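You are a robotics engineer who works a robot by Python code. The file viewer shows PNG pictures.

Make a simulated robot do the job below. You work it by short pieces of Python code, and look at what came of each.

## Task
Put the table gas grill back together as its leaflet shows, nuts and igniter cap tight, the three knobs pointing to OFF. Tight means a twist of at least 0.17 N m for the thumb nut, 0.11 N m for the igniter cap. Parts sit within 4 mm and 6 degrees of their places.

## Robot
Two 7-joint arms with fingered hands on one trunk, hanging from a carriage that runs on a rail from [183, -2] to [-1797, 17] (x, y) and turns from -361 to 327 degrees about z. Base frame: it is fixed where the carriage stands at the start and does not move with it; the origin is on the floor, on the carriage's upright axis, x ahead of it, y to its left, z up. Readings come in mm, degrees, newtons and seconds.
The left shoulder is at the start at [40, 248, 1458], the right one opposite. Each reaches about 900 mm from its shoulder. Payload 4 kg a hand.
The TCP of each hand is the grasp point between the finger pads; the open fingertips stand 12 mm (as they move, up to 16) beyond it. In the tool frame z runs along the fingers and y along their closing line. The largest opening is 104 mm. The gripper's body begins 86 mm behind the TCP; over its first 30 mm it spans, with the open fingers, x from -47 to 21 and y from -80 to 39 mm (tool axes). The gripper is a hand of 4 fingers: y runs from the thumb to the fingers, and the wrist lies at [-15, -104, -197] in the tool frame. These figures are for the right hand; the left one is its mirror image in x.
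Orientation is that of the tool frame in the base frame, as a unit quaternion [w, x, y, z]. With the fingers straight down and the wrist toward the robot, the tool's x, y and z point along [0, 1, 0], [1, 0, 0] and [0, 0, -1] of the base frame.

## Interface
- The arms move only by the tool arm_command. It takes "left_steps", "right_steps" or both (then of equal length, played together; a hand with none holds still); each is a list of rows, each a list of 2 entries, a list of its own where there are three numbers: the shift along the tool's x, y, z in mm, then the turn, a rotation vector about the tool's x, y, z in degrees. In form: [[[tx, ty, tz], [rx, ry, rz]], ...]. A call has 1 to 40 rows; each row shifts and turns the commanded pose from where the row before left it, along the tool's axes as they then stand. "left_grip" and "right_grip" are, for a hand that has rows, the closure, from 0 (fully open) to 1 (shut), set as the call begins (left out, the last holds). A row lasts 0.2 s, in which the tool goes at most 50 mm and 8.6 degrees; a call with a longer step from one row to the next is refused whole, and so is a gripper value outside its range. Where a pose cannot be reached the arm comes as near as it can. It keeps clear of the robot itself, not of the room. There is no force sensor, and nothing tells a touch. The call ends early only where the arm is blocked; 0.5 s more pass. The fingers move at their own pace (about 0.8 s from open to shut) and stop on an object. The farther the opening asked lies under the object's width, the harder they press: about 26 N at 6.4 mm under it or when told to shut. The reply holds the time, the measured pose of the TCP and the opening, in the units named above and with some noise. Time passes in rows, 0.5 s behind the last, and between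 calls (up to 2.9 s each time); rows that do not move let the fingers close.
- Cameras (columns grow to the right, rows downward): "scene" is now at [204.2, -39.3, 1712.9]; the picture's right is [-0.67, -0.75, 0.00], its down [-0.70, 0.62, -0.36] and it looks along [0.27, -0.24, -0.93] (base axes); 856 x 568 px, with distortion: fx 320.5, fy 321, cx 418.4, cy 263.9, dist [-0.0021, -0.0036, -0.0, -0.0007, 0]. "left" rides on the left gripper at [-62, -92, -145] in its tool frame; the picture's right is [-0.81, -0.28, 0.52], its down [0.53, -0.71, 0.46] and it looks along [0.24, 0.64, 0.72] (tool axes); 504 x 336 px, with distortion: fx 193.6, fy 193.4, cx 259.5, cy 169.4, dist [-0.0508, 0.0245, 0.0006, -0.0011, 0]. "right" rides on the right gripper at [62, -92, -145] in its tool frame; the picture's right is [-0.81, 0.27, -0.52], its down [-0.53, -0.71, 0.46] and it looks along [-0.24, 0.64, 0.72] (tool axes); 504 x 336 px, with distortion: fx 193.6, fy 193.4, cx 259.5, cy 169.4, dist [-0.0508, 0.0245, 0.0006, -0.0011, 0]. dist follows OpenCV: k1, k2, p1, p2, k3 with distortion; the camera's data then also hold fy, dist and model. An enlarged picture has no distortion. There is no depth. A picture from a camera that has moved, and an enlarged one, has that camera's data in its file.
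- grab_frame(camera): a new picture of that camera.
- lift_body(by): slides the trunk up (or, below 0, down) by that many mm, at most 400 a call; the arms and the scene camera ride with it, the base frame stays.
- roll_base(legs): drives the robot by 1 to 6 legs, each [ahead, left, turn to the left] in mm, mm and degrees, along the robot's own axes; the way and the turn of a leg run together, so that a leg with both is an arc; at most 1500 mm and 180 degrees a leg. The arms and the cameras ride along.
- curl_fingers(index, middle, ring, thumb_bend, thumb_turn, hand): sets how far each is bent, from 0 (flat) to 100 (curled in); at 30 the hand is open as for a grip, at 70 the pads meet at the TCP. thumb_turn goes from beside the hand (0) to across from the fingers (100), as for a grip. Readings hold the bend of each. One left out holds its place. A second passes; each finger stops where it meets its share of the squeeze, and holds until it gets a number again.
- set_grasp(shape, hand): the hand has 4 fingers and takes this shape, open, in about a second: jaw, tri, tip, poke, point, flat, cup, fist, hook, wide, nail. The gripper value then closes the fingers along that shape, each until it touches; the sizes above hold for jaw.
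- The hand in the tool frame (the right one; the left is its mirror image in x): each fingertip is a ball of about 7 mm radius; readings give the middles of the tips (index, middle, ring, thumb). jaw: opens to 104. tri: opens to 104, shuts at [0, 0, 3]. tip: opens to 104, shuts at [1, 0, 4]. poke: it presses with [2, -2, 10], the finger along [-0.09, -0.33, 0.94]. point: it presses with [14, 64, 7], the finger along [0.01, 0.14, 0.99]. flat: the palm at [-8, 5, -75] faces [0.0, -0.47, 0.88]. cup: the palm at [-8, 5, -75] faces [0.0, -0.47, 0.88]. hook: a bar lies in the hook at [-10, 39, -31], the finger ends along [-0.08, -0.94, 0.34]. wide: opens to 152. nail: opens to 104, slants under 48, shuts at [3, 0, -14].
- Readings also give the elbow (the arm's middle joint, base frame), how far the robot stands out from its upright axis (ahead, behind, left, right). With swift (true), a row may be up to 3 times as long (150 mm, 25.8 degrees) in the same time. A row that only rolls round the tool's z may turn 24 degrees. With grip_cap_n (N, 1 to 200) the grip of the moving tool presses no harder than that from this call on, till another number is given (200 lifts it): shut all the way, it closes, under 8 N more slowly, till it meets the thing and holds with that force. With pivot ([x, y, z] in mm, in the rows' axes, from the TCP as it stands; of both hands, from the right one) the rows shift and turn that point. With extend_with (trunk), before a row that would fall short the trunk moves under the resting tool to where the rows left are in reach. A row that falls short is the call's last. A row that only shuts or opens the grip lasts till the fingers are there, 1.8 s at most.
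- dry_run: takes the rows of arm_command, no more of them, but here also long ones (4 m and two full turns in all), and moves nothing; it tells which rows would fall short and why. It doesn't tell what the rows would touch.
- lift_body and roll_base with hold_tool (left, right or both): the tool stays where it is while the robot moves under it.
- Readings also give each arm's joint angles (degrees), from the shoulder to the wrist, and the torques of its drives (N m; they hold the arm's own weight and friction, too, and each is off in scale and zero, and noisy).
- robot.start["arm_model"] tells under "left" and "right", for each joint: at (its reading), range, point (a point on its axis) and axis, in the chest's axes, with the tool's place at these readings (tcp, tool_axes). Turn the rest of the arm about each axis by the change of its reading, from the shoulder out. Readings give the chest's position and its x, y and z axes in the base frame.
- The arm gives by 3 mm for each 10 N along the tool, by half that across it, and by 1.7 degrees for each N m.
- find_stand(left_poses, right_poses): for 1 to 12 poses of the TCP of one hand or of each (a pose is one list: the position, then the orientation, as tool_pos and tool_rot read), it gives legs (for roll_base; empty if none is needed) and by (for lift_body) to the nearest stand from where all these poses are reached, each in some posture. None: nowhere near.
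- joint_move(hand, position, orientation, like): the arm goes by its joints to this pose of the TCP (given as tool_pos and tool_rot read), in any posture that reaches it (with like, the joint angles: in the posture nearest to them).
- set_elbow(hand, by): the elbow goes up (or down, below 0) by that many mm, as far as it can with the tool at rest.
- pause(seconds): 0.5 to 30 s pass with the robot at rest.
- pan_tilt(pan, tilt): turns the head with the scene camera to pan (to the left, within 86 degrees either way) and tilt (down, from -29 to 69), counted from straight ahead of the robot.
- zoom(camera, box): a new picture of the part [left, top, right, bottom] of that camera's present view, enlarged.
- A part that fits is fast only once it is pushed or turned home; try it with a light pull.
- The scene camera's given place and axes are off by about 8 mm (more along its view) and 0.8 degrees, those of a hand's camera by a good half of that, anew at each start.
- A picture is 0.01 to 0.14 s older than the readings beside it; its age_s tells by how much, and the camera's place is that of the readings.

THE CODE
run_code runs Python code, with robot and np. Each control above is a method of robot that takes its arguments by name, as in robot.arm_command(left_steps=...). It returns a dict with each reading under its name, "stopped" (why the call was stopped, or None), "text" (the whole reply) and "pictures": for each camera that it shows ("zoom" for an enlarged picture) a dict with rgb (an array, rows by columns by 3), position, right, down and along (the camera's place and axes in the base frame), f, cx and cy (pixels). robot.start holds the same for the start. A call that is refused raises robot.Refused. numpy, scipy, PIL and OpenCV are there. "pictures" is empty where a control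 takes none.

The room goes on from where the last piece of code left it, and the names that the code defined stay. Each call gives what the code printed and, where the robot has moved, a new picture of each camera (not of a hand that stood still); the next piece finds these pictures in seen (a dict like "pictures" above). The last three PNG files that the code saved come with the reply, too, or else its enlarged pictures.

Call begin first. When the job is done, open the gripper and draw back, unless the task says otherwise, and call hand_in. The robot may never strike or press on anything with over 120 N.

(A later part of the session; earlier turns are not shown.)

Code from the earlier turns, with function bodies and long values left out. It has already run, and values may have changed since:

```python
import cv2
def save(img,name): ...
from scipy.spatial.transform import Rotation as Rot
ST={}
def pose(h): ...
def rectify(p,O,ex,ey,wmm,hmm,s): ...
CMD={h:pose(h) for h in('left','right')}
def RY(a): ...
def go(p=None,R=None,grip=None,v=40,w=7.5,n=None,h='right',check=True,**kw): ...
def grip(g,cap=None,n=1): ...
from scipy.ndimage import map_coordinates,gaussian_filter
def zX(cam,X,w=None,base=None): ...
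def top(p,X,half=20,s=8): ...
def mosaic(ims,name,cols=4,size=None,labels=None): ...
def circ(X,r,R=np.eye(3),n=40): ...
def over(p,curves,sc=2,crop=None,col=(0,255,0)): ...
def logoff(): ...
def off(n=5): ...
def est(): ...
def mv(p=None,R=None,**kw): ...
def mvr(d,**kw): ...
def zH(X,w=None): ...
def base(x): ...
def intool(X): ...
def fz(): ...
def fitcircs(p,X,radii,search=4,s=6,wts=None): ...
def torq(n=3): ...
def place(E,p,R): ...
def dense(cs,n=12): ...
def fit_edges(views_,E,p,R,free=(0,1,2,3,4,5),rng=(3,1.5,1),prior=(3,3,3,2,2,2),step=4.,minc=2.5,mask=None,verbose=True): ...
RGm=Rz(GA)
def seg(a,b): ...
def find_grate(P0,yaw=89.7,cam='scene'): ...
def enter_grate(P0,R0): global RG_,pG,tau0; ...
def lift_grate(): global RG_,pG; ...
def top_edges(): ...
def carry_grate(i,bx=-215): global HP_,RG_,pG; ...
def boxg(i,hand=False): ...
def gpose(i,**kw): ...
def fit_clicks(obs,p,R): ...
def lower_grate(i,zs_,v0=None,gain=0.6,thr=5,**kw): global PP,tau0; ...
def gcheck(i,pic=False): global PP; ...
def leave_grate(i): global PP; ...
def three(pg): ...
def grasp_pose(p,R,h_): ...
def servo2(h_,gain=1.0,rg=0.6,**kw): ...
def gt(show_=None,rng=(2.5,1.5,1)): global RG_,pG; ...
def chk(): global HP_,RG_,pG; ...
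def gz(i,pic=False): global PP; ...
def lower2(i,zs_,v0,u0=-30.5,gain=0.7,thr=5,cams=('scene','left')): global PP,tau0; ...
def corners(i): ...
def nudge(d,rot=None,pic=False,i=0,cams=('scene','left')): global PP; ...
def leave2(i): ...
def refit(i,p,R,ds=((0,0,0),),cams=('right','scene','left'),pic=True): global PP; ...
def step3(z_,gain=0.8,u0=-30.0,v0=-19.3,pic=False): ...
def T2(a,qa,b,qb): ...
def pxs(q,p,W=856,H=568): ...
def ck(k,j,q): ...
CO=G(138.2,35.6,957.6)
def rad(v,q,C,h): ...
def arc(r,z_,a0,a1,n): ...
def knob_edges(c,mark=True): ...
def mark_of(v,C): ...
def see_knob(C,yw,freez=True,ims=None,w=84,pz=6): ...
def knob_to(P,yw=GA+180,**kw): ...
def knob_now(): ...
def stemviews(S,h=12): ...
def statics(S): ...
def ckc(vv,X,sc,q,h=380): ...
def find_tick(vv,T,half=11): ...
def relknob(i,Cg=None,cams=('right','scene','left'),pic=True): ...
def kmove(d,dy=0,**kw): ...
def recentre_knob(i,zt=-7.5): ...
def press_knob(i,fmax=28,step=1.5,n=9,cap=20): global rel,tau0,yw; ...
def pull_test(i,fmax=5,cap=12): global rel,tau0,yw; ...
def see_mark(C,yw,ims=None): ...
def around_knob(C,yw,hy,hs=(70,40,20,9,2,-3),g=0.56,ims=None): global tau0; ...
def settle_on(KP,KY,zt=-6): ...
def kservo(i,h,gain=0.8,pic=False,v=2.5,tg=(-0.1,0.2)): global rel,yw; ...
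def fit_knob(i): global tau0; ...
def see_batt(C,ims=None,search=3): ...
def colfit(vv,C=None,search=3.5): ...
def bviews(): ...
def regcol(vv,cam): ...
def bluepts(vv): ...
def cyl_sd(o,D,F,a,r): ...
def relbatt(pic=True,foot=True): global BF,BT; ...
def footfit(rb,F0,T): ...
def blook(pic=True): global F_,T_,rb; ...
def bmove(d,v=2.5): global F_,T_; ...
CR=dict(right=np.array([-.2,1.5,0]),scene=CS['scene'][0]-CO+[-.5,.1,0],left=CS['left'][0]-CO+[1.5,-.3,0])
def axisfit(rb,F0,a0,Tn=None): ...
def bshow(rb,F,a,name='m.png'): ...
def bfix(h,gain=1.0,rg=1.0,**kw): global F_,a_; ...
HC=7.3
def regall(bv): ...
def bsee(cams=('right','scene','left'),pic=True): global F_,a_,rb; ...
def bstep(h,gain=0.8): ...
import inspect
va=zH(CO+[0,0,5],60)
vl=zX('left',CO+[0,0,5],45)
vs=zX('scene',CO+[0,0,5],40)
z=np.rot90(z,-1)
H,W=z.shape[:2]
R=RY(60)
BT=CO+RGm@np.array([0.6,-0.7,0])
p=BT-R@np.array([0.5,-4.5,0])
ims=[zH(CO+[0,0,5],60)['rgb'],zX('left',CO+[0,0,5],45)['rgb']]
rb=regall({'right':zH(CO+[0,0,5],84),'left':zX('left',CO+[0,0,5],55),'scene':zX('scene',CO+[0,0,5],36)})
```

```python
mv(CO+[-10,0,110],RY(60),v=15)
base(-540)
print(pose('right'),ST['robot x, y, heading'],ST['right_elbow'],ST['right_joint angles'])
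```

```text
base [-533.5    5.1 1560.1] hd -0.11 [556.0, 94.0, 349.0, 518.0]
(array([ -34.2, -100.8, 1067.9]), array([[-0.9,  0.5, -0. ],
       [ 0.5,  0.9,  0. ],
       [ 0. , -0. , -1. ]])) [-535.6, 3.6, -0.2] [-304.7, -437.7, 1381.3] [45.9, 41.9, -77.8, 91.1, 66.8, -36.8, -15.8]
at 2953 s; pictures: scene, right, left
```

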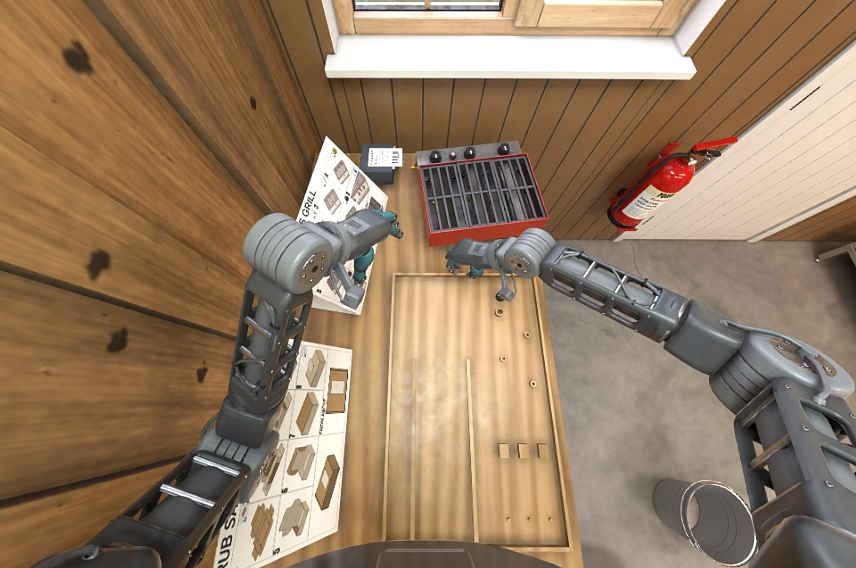

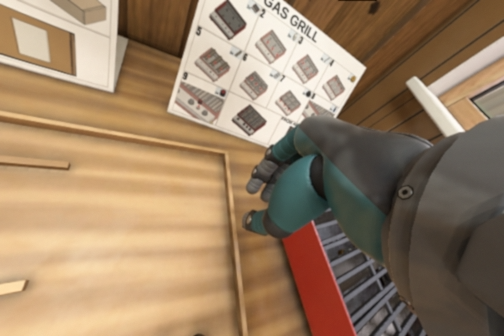

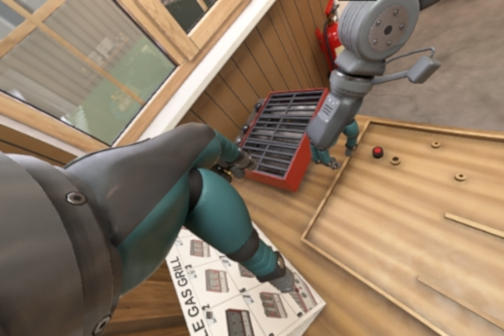

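```python
CAP=np.array([-41.2,-238.4,887.4])
grip(0.5,n=2)
mv(CAP+[0,0,150],RY(60),v=25);mv(CAP+[0,0,45],RY(60),v=20)
cv={'right':zH(CAP-[0,0,8],84),'left':zX('left',CAP-[0,0,8],40),'scene':zX('scene',CAP-[0,0,8],36)}
mosaic([over(x,[],dict(right=2.,scene=1.9,left=3)[k],(CAP-[0,0,8],265)) for k,x in cv.items()]+[over(x,[circ(CAP,14.4),circ(CAP-[0,0,20],14.4)],dict(right=2.,scene=1.9,left=3)[k],(CAP-[0,0,8],265)) for k,x in cv.items()],'m.png',3)
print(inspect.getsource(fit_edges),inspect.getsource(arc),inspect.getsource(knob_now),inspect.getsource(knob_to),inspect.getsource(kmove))
```

```text
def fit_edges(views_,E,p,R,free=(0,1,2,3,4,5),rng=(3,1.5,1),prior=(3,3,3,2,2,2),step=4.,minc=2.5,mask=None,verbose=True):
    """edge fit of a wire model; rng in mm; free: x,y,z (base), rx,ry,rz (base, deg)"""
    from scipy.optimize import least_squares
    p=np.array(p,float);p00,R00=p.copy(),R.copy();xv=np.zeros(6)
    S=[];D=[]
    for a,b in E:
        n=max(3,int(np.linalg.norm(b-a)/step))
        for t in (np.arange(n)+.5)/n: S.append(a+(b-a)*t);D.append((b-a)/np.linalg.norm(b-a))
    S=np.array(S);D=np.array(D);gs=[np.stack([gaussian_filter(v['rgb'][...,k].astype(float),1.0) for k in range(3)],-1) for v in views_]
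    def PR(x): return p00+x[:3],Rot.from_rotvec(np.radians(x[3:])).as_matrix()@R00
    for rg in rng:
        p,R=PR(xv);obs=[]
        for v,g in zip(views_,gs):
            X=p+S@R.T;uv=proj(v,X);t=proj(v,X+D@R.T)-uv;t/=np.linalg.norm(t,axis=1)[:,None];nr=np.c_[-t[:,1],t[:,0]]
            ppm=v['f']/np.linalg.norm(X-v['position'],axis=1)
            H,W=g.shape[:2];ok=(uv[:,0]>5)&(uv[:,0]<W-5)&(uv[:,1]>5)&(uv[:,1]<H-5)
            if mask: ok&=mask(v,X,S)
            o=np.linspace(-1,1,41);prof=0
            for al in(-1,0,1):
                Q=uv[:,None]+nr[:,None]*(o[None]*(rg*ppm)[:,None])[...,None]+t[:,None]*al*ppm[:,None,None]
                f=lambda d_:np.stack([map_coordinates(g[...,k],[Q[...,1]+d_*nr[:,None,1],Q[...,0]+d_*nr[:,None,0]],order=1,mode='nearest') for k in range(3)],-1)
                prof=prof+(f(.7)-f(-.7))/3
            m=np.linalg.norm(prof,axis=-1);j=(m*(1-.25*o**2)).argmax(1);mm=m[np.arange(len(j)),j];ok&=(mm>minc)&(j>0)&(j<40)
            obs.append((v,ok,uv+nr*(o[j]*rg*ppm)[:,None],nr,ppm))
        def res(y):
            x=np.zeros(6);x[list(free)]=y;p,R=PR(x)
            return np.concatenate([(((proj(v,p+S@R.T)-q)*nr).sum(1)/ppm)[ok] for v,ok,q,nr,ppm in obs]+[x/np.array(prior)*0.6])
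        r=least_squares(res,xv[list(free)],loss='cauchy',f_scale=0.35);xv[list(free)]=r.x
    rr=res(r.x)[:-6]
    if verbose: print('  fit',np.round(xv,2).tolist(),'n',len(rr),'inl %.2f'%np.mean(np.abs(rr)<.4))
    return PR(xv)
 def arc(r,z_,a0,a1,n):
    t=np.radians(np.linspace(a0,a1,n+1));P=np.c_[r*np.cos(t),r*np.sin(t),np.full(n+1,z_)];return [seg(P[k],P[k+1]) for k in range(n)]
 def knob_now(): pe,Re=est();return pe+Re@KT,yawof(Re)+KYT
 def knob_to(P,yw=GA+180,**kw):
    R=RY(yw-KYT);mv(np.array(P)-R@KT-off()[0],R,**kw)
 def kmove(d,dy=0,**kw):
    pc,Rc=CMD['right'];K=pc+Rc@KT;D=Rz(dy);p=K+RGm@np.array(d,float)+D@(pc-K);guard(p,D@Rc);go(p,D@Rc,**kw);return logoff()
at 2958 s; pictures: scene, right, m.png
```

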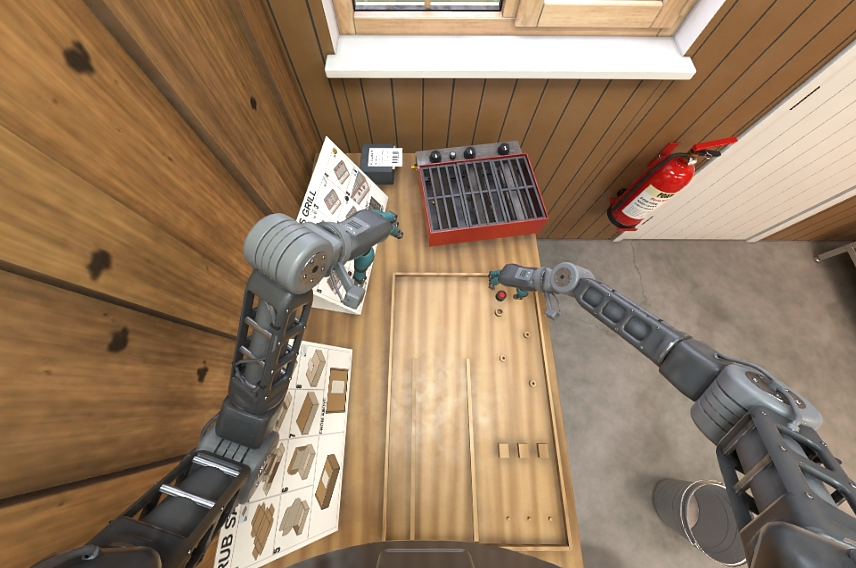

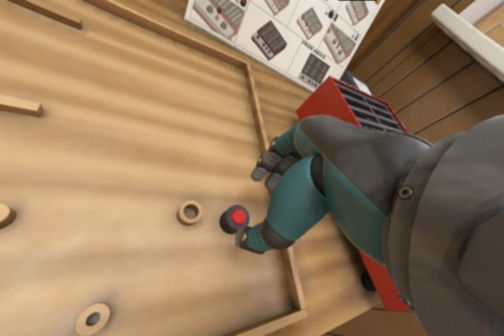

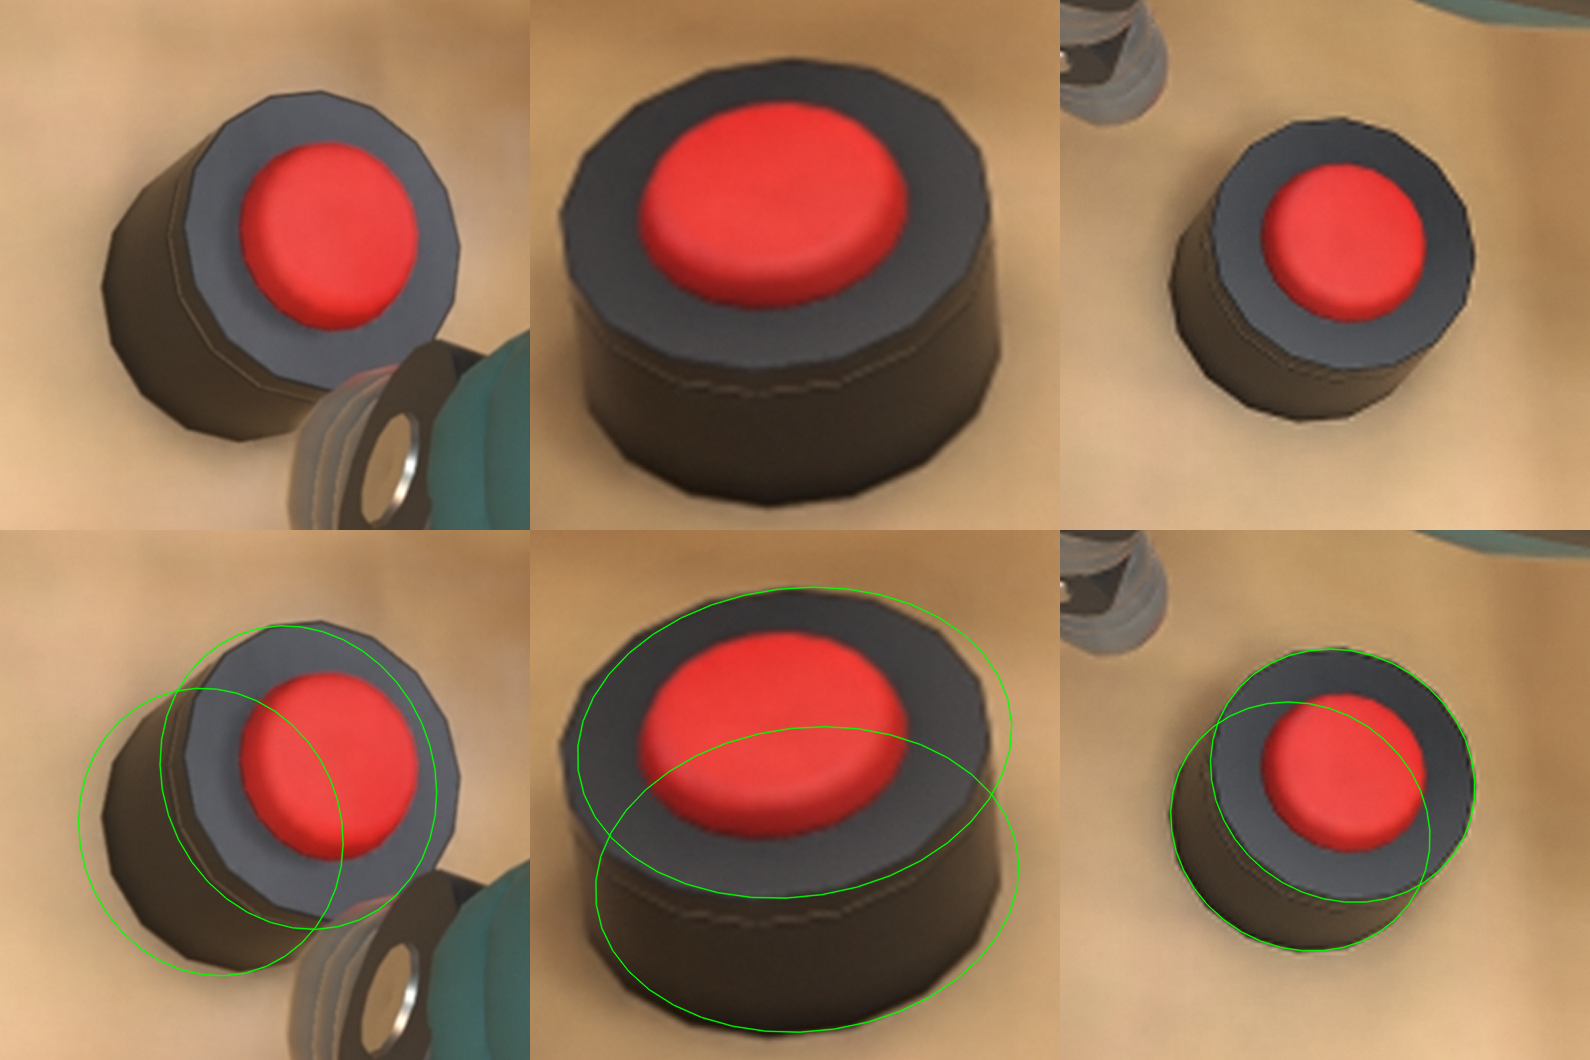

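```python
CPR,CPH=14.4,20.0
def gon16(X,a,R=None):
    t=np.radians(a+11.25+22.5*np.arange(17));return np.array(X)+(R or CPR)*np.c_[np.cos(t),np.sin(t),0*t]
def cap_angle(z,X,s=8):
    im=top(z,X,20,s).astype(float)
    g=np.stack([gaussian_filter(im[...,k],1.6) for k in range(3)],-1);gy=np.gradient(g,axis=0);gx=np.gradient(g,axis=1)
    Jc=((gx+1j*gy)**2).sum(-1);mag=np.abs(Jc)**.5;th=np.angle(Jc)/2
    yy,xx=np.mgrid[:im.shape[0],:im.shape[1]];dx=(xx-20*s)/s;dy=(yy-20*s)/s;r=np.hypot(dx,dy)
    rad=np.abs(np.cos(th-np.arctan2(dy,dx)))>np.cos(np.radians(17))
    m=(r>13.4)&(r<15)&rad
    c=(np.minimum(mag,5)*np.exp(16j*th))[m].sum();q=abs(c)/np.minimum(mag,5)[m].sum()
    return (-np.degrees(np.angle(c))/16)%22.5,q
def capE(a,acam,H=None,R=None,bot=True):
    P=gon16([0,0,0],a,R);E=[]
    for k in range(16):
        E.append(seg(P[k],P[k+1]));m=(P[k]+P[k+1])/2;d=(np.degrees(np.arctan2(m[1],m[0]))-acam+180)%360-180
        if bot and abs(d)<70: E.append(seg(P[k]-[0,0,H or CPH],P[k+1]-[0,0,H or CPH]))
    return E
def capfit(z,X,search=4,free=(0,1,5)):
    P,s=fitcircs(z,X,[CPR-0.15],search);a,q=cap_angle(z,P);ac=np.degrees(np.arctan2(*(z['position']-P)[[1,0]]))
    E=capE(a,ac);P2,R2=fit_edges([z],E,P,np.eye(3),free=free,prior=(2,2,3,3,3,5),rng=(1.2,.8,.6),step=.7,minc=1.2,verbose=False)
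    a2=(a+np.degrees(Rot.from_matrix(R2).as_rotvec()[2]))%22.5
    return P2,R2,a2,a,q,dense(place(E,P2,R2),2)
ims=[]
for k,x in cv.items():
    P,R_,a2,a,q,cs=capfit(x,CAP);print(k,P,round(a2,1),round(a,1),round(q,2))
    ims.append(over(x,cs+[circ(P+[0,0,1.2],8.7)],dict(right=2.,scene=1.9,left=3)[k],(CAP-[0,0,8],265)))
mosaic(ims,'m.png',3)
```

```text
right [ -38.6 -237.8  887.4] 5.4 5.3 0.48
left [ -40.1 -237.9  887.4] 5.7 5.3 0.38
scene [ -41.1 -238.5  887.4] 5.0 4.2 0.11
at 2958 s; pictures: m.png
```

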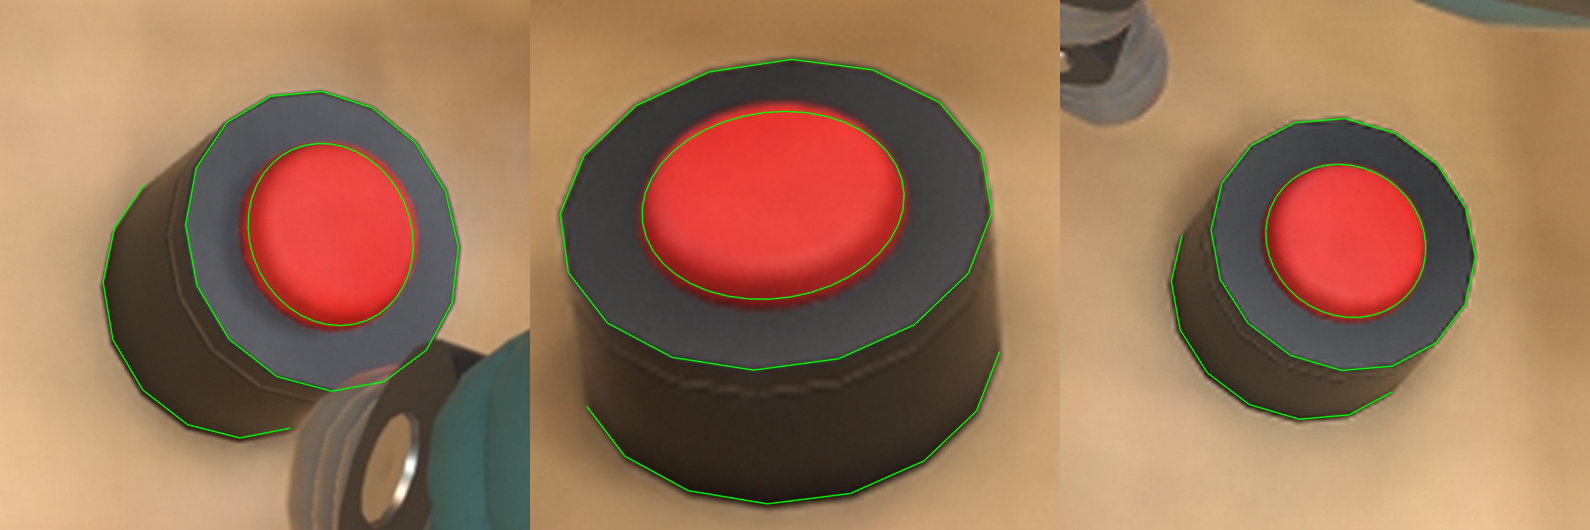

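```python
CT=np.array([0.3,1.8,-6.6])
def cap_to(P,yw,**kw):
    R=RY(yw);mv(np.array(P)-R@CT-off()[0],R,**kw)
CAPh=np.array([-38.6,-237.8,887.4])
grip(0.55,n=2)
cap_to(CAPh+[0,0,20],60,v=10);logoff();logoff()
x=zH(CAPh-[0,0,8],84);P,R_,a2,a,q,cs=capfit(x,CAPh);print(P,a2,intool(P),off());CAPh=P
cap_to(CAPh+[0,0,8],60,v=5);tau0=torq(2);cap_to(CAPh+[0,0,2],60,v=3);print(fz());cap_to(CAPh,60,v=2);print(fz());logoff();logoff()
x=zH(CAPh-[0,0,8],84);P,R_,a2,a,q,cs=capfit(x,CAPh);print(P,a2,intool(P),off(),pose('right')[0]);CAPh=P
xl=zX('left',CAP-[0,0,4],50)
mosaic([over(x,cs,1.6),over(xl,[],1.6)],'m.png',2)
print(ST['right_fingertips'],ST['right_opening'])
```

```text
[ -39.2 -237.5  887.4] 5.4116910039425035 [ 0.8  1.3 14.3] (array([0.1, 0.5, 0.1]), array([ 0.,  0., -0.]))
[-1.2 -0.5  3.3]
[-1.  -1.   3.3]
[ -40.2 -237.3  887.4] 5.316432767854252 [ 0.7  1.5 -7. ] (array([-0.3,  0.9, -0.2]), array([ 0.,  0., -0.])) [ -40.4 -239.1  880.6]
[[9.2, 30.5, 3.9], [-8.7, 31.5, 4.2], [-25.2, -7.0, -53.8], [0.7, -30.9, 2.3]] 46.9
at 2963 s; pictures: scene, right, m.png
```

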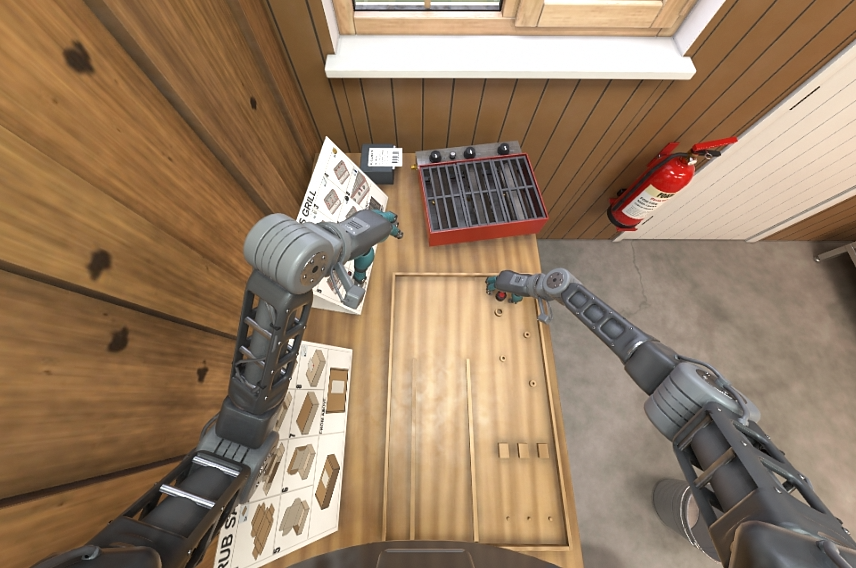

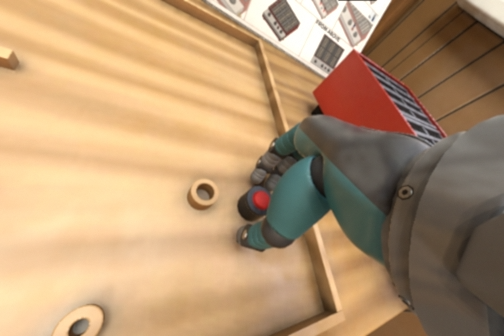

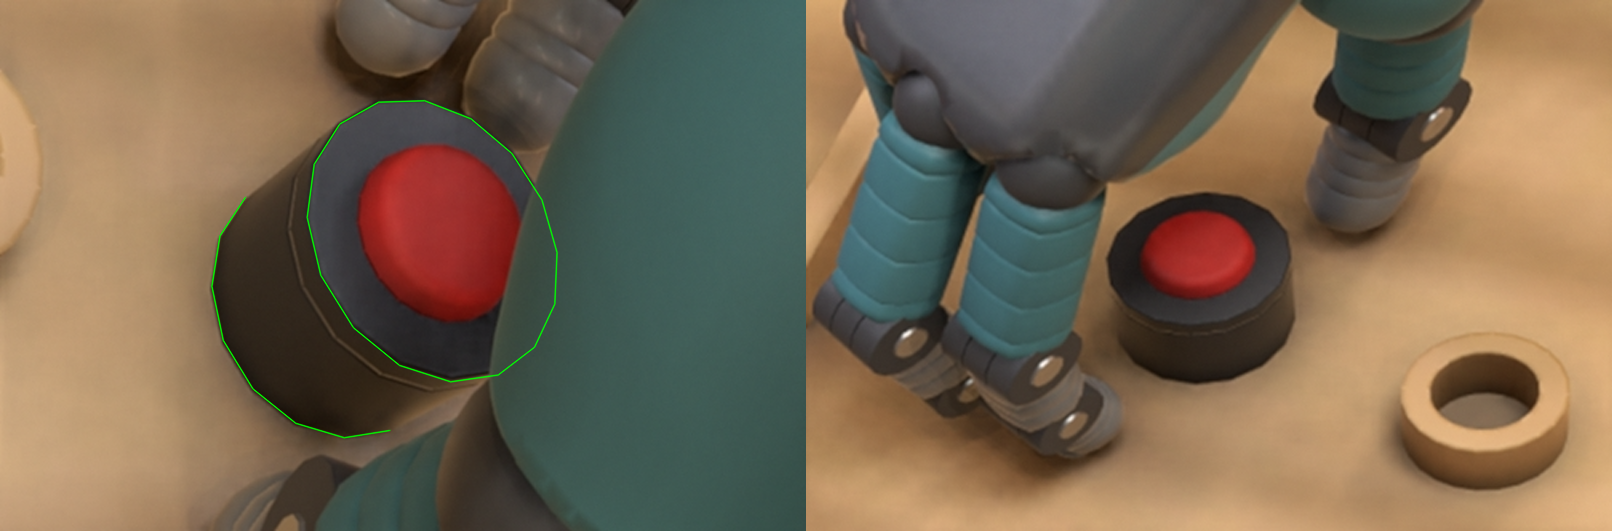

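```python
grip(1.0,cap=8,n=5);print(ST['right_opening'],ST['right_fingertips'])
mvr([0,0,24],v=8);logoff()
def cap_now(): pe,Re=est();return pe+Re@CT
def see_cap(free=(0,1,2,3,4,5),cams=('right','left'),ims=None,search=3):
    X=cap_now();vs={k:(zH(X-[0,0,8],84) if k=='right' else zX(k,X-[0,0,8],50 if k=='left' else 36)) for k in cams};out={}
    for k,x in vs.items():
        P,R_,a2,a,q,cs=capfit(x,X,search,free=free if k=='right' else (0,1,3,4,5));out[k]=(P,R_,a2)
        print(' ',k,P,'axis',np.round(np.degrees(R_[:2,2]),1),'a %.1f'%a2,'in tool',intool(P))
        if ims is not None: ims.append(over(x,cs,1.6 if k!='scene' else 1.3,(X-[0,0,8],250)))
    return out
ims=[];o=see_cap(ims=ims);mosaic(ims,'m.png',3);print(ST['right_opening'],ST['right_fingertips'])
```

```text
19.6 [[8.6, 16.4, 3.6], [-9.0, 16.7, 4.2], [-24.9, -6.3, -64.5], [0.2, -20.3, 3.2]]
  right [ -40.3 -237.2  911.8] axis [-0.7  2.4] a 4.3 in tool [ 1.   1.6 -7.2]
  left [ -40.3 -238.2  911.3] axis [-0.7  0.5] a 5.5 in tool [ 0.4  0.7 -6.6]
19.6 [[8.6, 16.4, 3.6], [-9.0, 16.7, 4.2], [-25.1, -3.4, -66.2], [1.4, -19.9, 2.9]]
at 2966 s; pictures: scene, right, m.png
```

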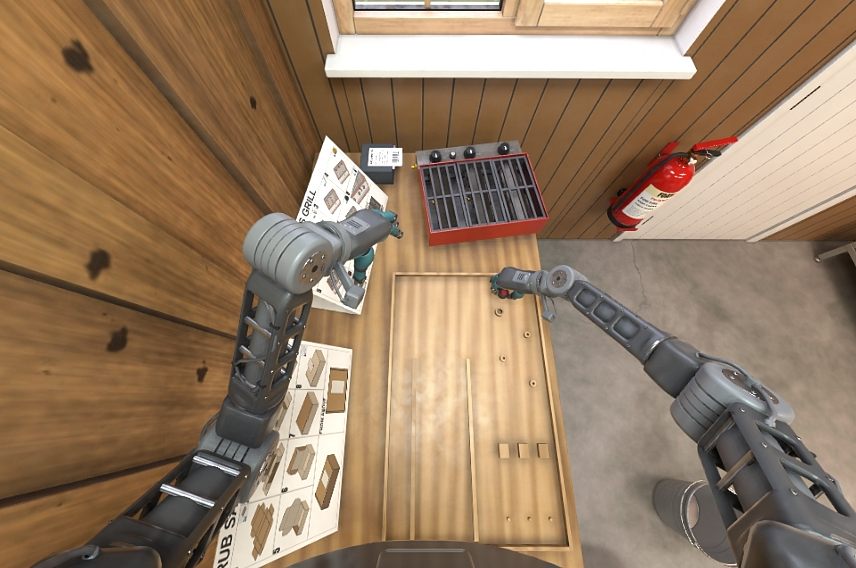

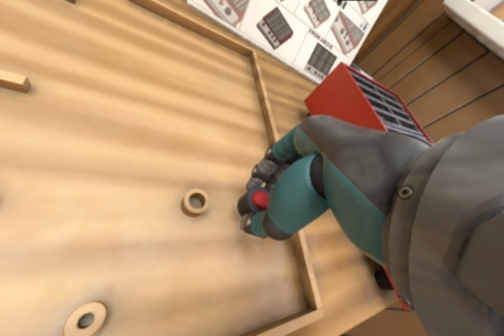

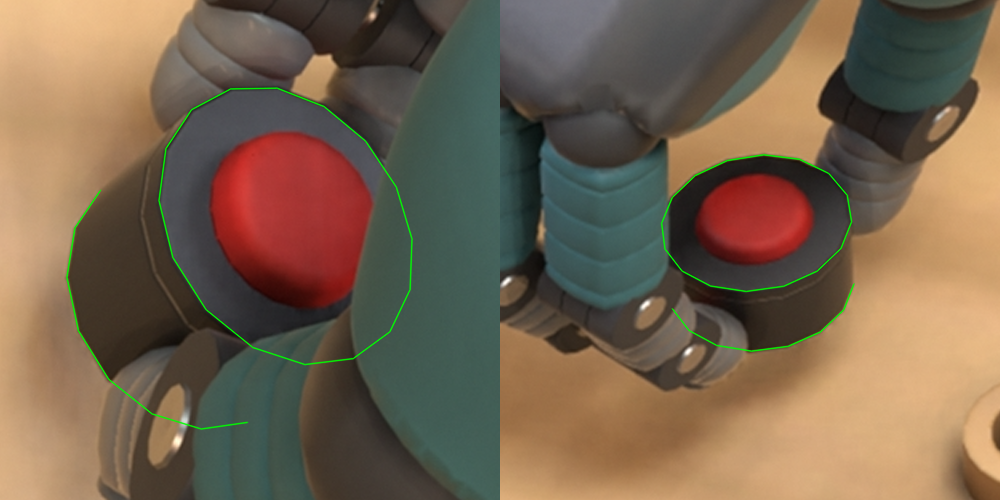

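```python
mv([-38,-215,1000],RY(60),v=40);mv([-34,-103,1050],RY(60),v=40)
print(ST['right_opening'])
assert ST['right_opening']>16
base(-85);print(ST['right_opening'],pose('right')[0],ST['right_elbow'])
logoff();cap_to(CO+[0,0,20+26],60,v=14);logoff();logoff()
ims=[];o=see_cap(ims=ims,cams=('right','left','scene'))
bv={'right':zH(CO+[0,0,18],84),'left':zX('left',CO+[0,0,18],55),'scene':zX('scene',CO+[0,0,18],36)}
rb=regall(bv);print({k:(x['sh'],CR[k]) for k,x in rb.items()})
ims+=[over(x,dense(place(x['E'],CO,np.eye(3)),2),dict(right=1.6,scene=1.3,left=2)[k],(CO+[0,0,12],250)) for k,x in rb.items()]
mosaic(ims,'m.png',3);print(ST['right_opening'],ST['right_fingertips'])
```

```text
19.6
base [ -85.2    0.4 1558.5] hd -0.04 [556.0, 94.0, 348.0, 514.0]
19.6 [ 415.9 -107.  1048.4] [148.8, -437.8, 1378.7]
  right [ 422.6 -104.3 1005.5] axis [-1.2  1.7] a 4.7 in tool [ 1.1  1.7 -7.3]
  left [ 420.6 -102.9 1004.8] axis [-0.6  2.3] a 3.5 in tool [ 3.6  1.9 -6.6]
  scene [ 421.8 -105.7 1004.8] axis [0.4 0.5] a 3.7 in tool [ 1.1 -0.  -6.6]
{'right': (array([0.2, 1. , 0. ]), array([-0.5,  1. ,  0. ])), 'left': (array([-0.9,  0.7,  0. ]), array([-3.4,  2.9,  0. ])), 'scene': (array([-0.1,  0. ,  0. ]), array([-2.8,  0.5,  0. ]))}
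19.1 [[9.6, 17.4, 3.2], [-9.0, 16.7, 4.2], [-25.1, -3.4, -66.2], [1.1, -19.1, 3.3]]
at 2973 s; pictures: scene, right, left, m.png
```

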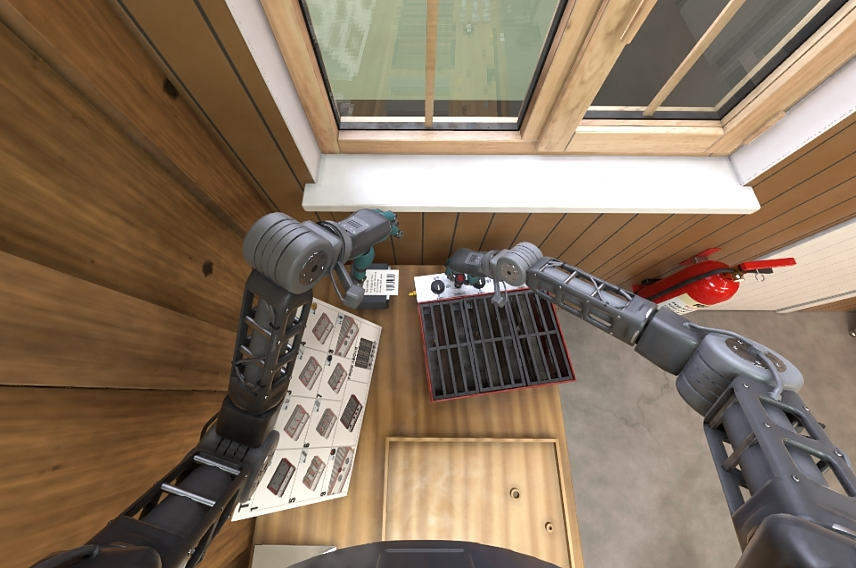

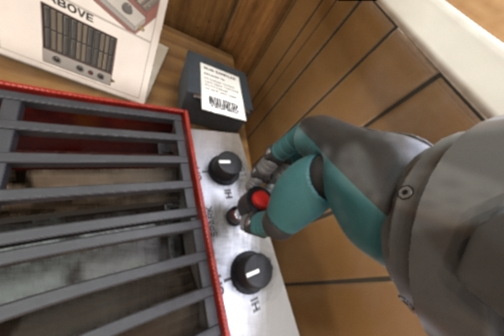

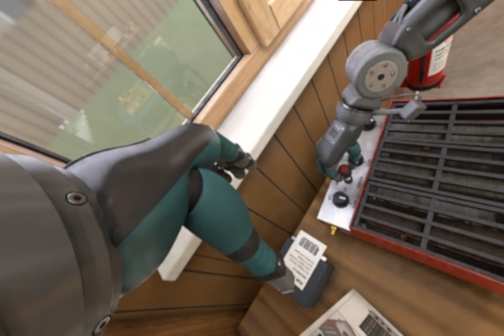

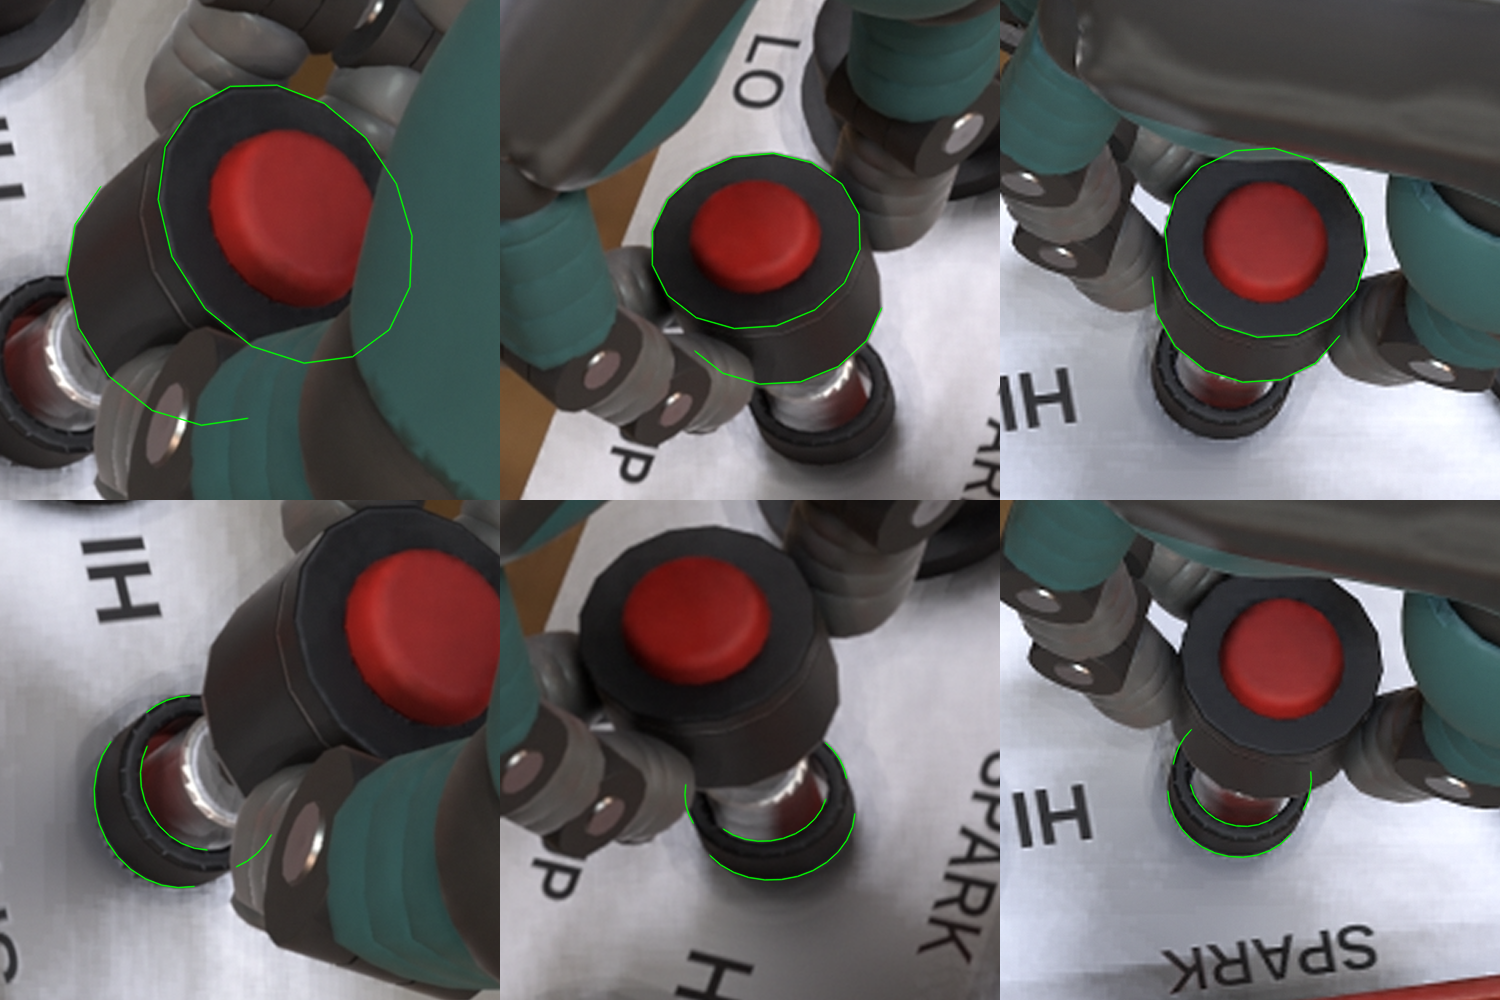

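```python
def capjoint(views,X,a,free=(0,1,2,3,4,5),rng=(1.8,1.2,.8,.6)):
    vs=list(views.values());E=[];tags=[]
    P=gon16([0,0,0],a);E=[seg(P[k],P[k+1]) for k in range(16)]+[seg(P[k]-[0,0,CPH],P[k+1]-[0,0,CPH]) for k in range(16)]
    def mask(v,Xw,S):
        d=(v['position']-X)[:2];d/=np.linalg.norm(d)
        return (S[:,2]>-1)|((S[:,:2]@d)/14.2>0.3)
    P2,R2=fit_edges(vs,E,X,np.eye(3),free=free,prior=(3,3,3,3,3,5),rng=rng,step=.7,minc=1.2,mask=mask,verbose=False)
    a2=(a+np.degrees(Rot.from_matrix(R2).as_rotvec()[2]))%22.5
    return P2,R2,a2,dense(place(E,P2,R2),2)
def look3(X,reg=True,cams=('right','left','scene')):
    global rb
    M=(X-[0,0,10]+CO)/2
    bv={k:(zH(M,84) if k=='right' else zX(k,M,55 if k=='left' else 36)) for k in cams}
    if reg: rb=regall(bv)
    else:
        rb={}
        for k,x in bv.items():
            y=dict(x);y['position']=x['position']-CR[k];y['E']=[];y['sh']=np.zeros(3);rb[k]=y
    return rb
def showcap(rb,cs,X):
    M=(X-[0,0,10]+CO)/2
    mosaic([over(x,cs+(dense(place(x['E'],CO,np.eye(3)),2) if len(x['E']) else []),dict(right=1.6,scene=1.4,left=2.1)[k],(M,265)) for k,x in rb.items()]+[over(x,[],dict(right=1.6,scene=1.4,left=2.1)[k],(M,265)) for k,x in rb.items()],'m.png',3)
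X0=np.array([423.6,-105.6,1005.]);P,R_,CAa,cs=capjoint(rb,X0,4.0)
B=P-R_[:,2]*CPH;print('top',RGm.T@(P-CO),'bottom',RGm.T@(B-CO),'axis',np.degrees(RGm.T@R_[:,2])[:2],CAa)
d=CO+[0,0,13]-B;go(CMD['right'][0]+d,v=4);logoff();P=P+d
rb=look3(P);P,R_,CAa,cs=capjoint(rb,P,CAa)
B=P-R_[:,2]*CPH;print('top',RGm.T@(P-CO),'bottom',RGm.T@(B-CO),'axis',np.degrees(RGm.T@R_[:,2])[:2],CAa,{k:x['sh'] for k,x in rb.items()})
showcap(rb,cs,P);print(ST['right_opening'])
```

```text
top [ 1.1 -0.3 47.7] bottom [ 1.5 -0.8 27.7] axis [-1.1  1.6] 3.990016584929821
top [-2.5  0.4 34.4] bottom [-2.6  0.5 14.4] axis [ 0.2 -0.2] 4.246740454610849 {'right': array([0.6, 0.2, 0. ]), 'left': array([-0.1,  0.3,  0. ]), 'scene': array([0.2, 0.2, 0. ])}
19.1
at 2974 s; pictures: scene, right, m.png
```

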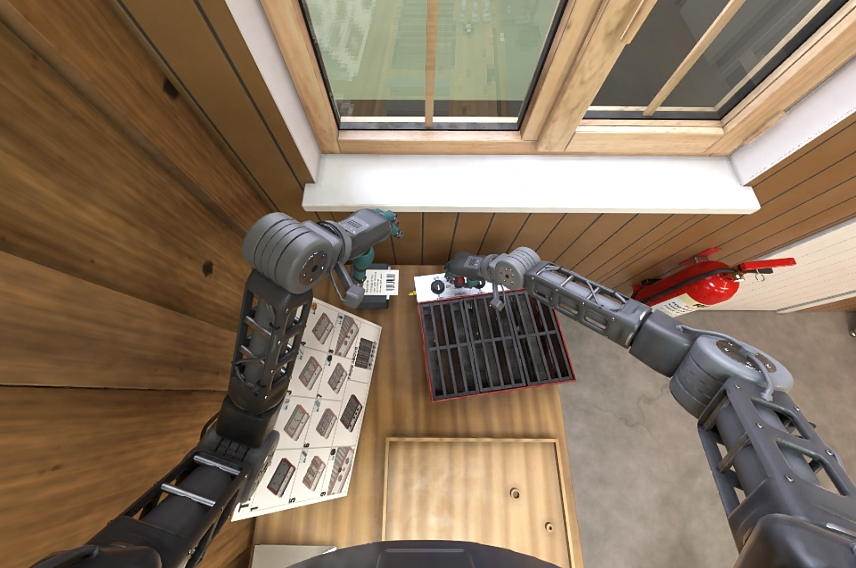

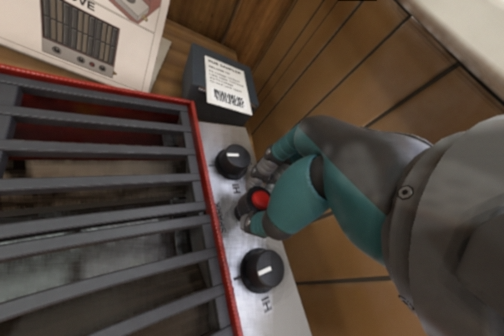

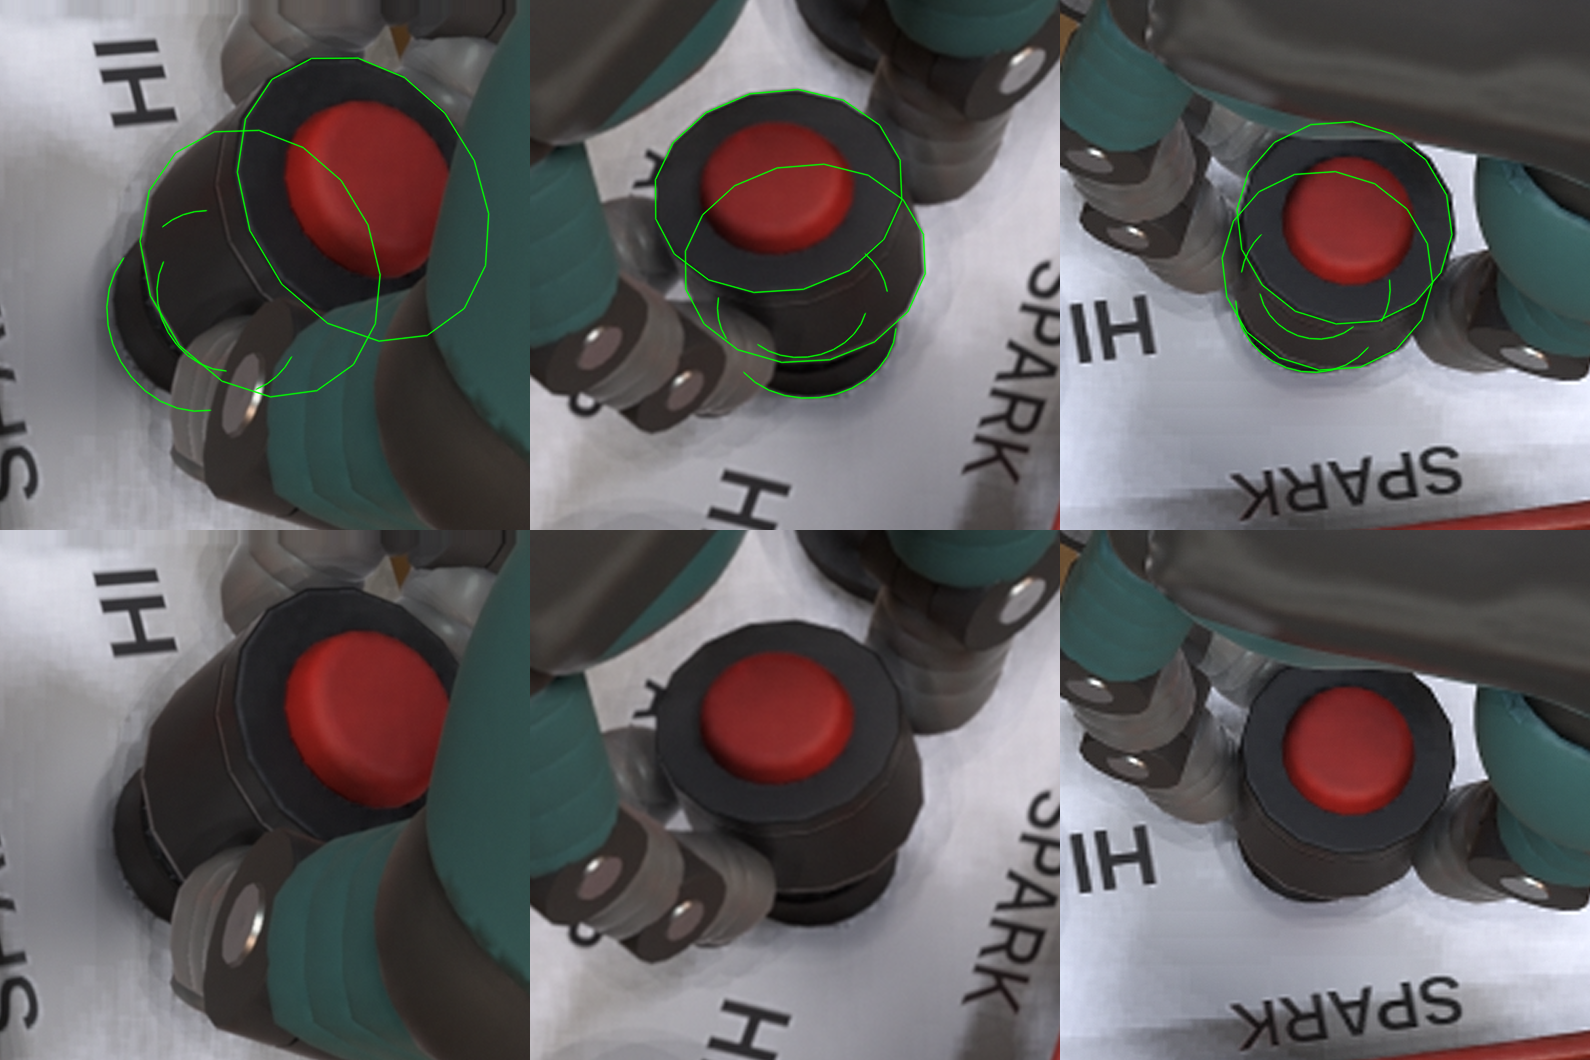

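```python
CRs={k:v.copy() for k,v in CR.items()}
ZL=np.array([CO[0],CO[1],CO[2]-HC])
def panel(v,half=50,s=5):
    return rectify(v,ZL+RGm@np.array([half,half,0.]),RGm@np.array([0,-1.,0]),RGm@np.array([-1.,0,0]),2*half,2*half,s)
refv={}
for k,x in (('right',va),('left',vl),('scene',vs)):
    Pc,s=fitcircs(x,CO,[7.75,10.25],4);a=np.degrees(np.arctan2(*(x['position']-CO)[[1,0]]))
    E=arc(10.35,0,a+80,a+125,5)+arc(10.35,0,a-125,a-80,5)+arc(10.35,-HC,a-70,a+70,12)+arc(7.85,0,a-60,a+60,10)
    Pc2,_=fit_edges([x],E,Pc,np.eye(3),free=(0,1),prior=(2,2,5,1,1,1),rng=(1.6,1.1,.7),step=.8,verbose=False,minc=1.5)
    print(k,Pc-CO,Pc2-CO);y=dict(x);y['position']=x['position']+(CO-Pc2);refv[k]=y
mosaic([cv2.polylines(np.ascontiguousarray(panel(refv[k])),[np.int32([[250+51.75*np.cos(t),250+51.75*np.sin(t)] for t in np.linspace(0,6.29,40)])],False,(0,255,0)) for k in refv]+[panel(rb[k]) for k in refv],'m.png',3)
```

```text
right [0.1 0.5 0. ] [-0.2  0.3  0. ]
left [-2.4  2.   0. ] [-2.6  2.2  0. ]
scene [-2.1  0.3  0. ] [-2.9  0.6  0. ]
at 2974 s; pictures: m.png
```

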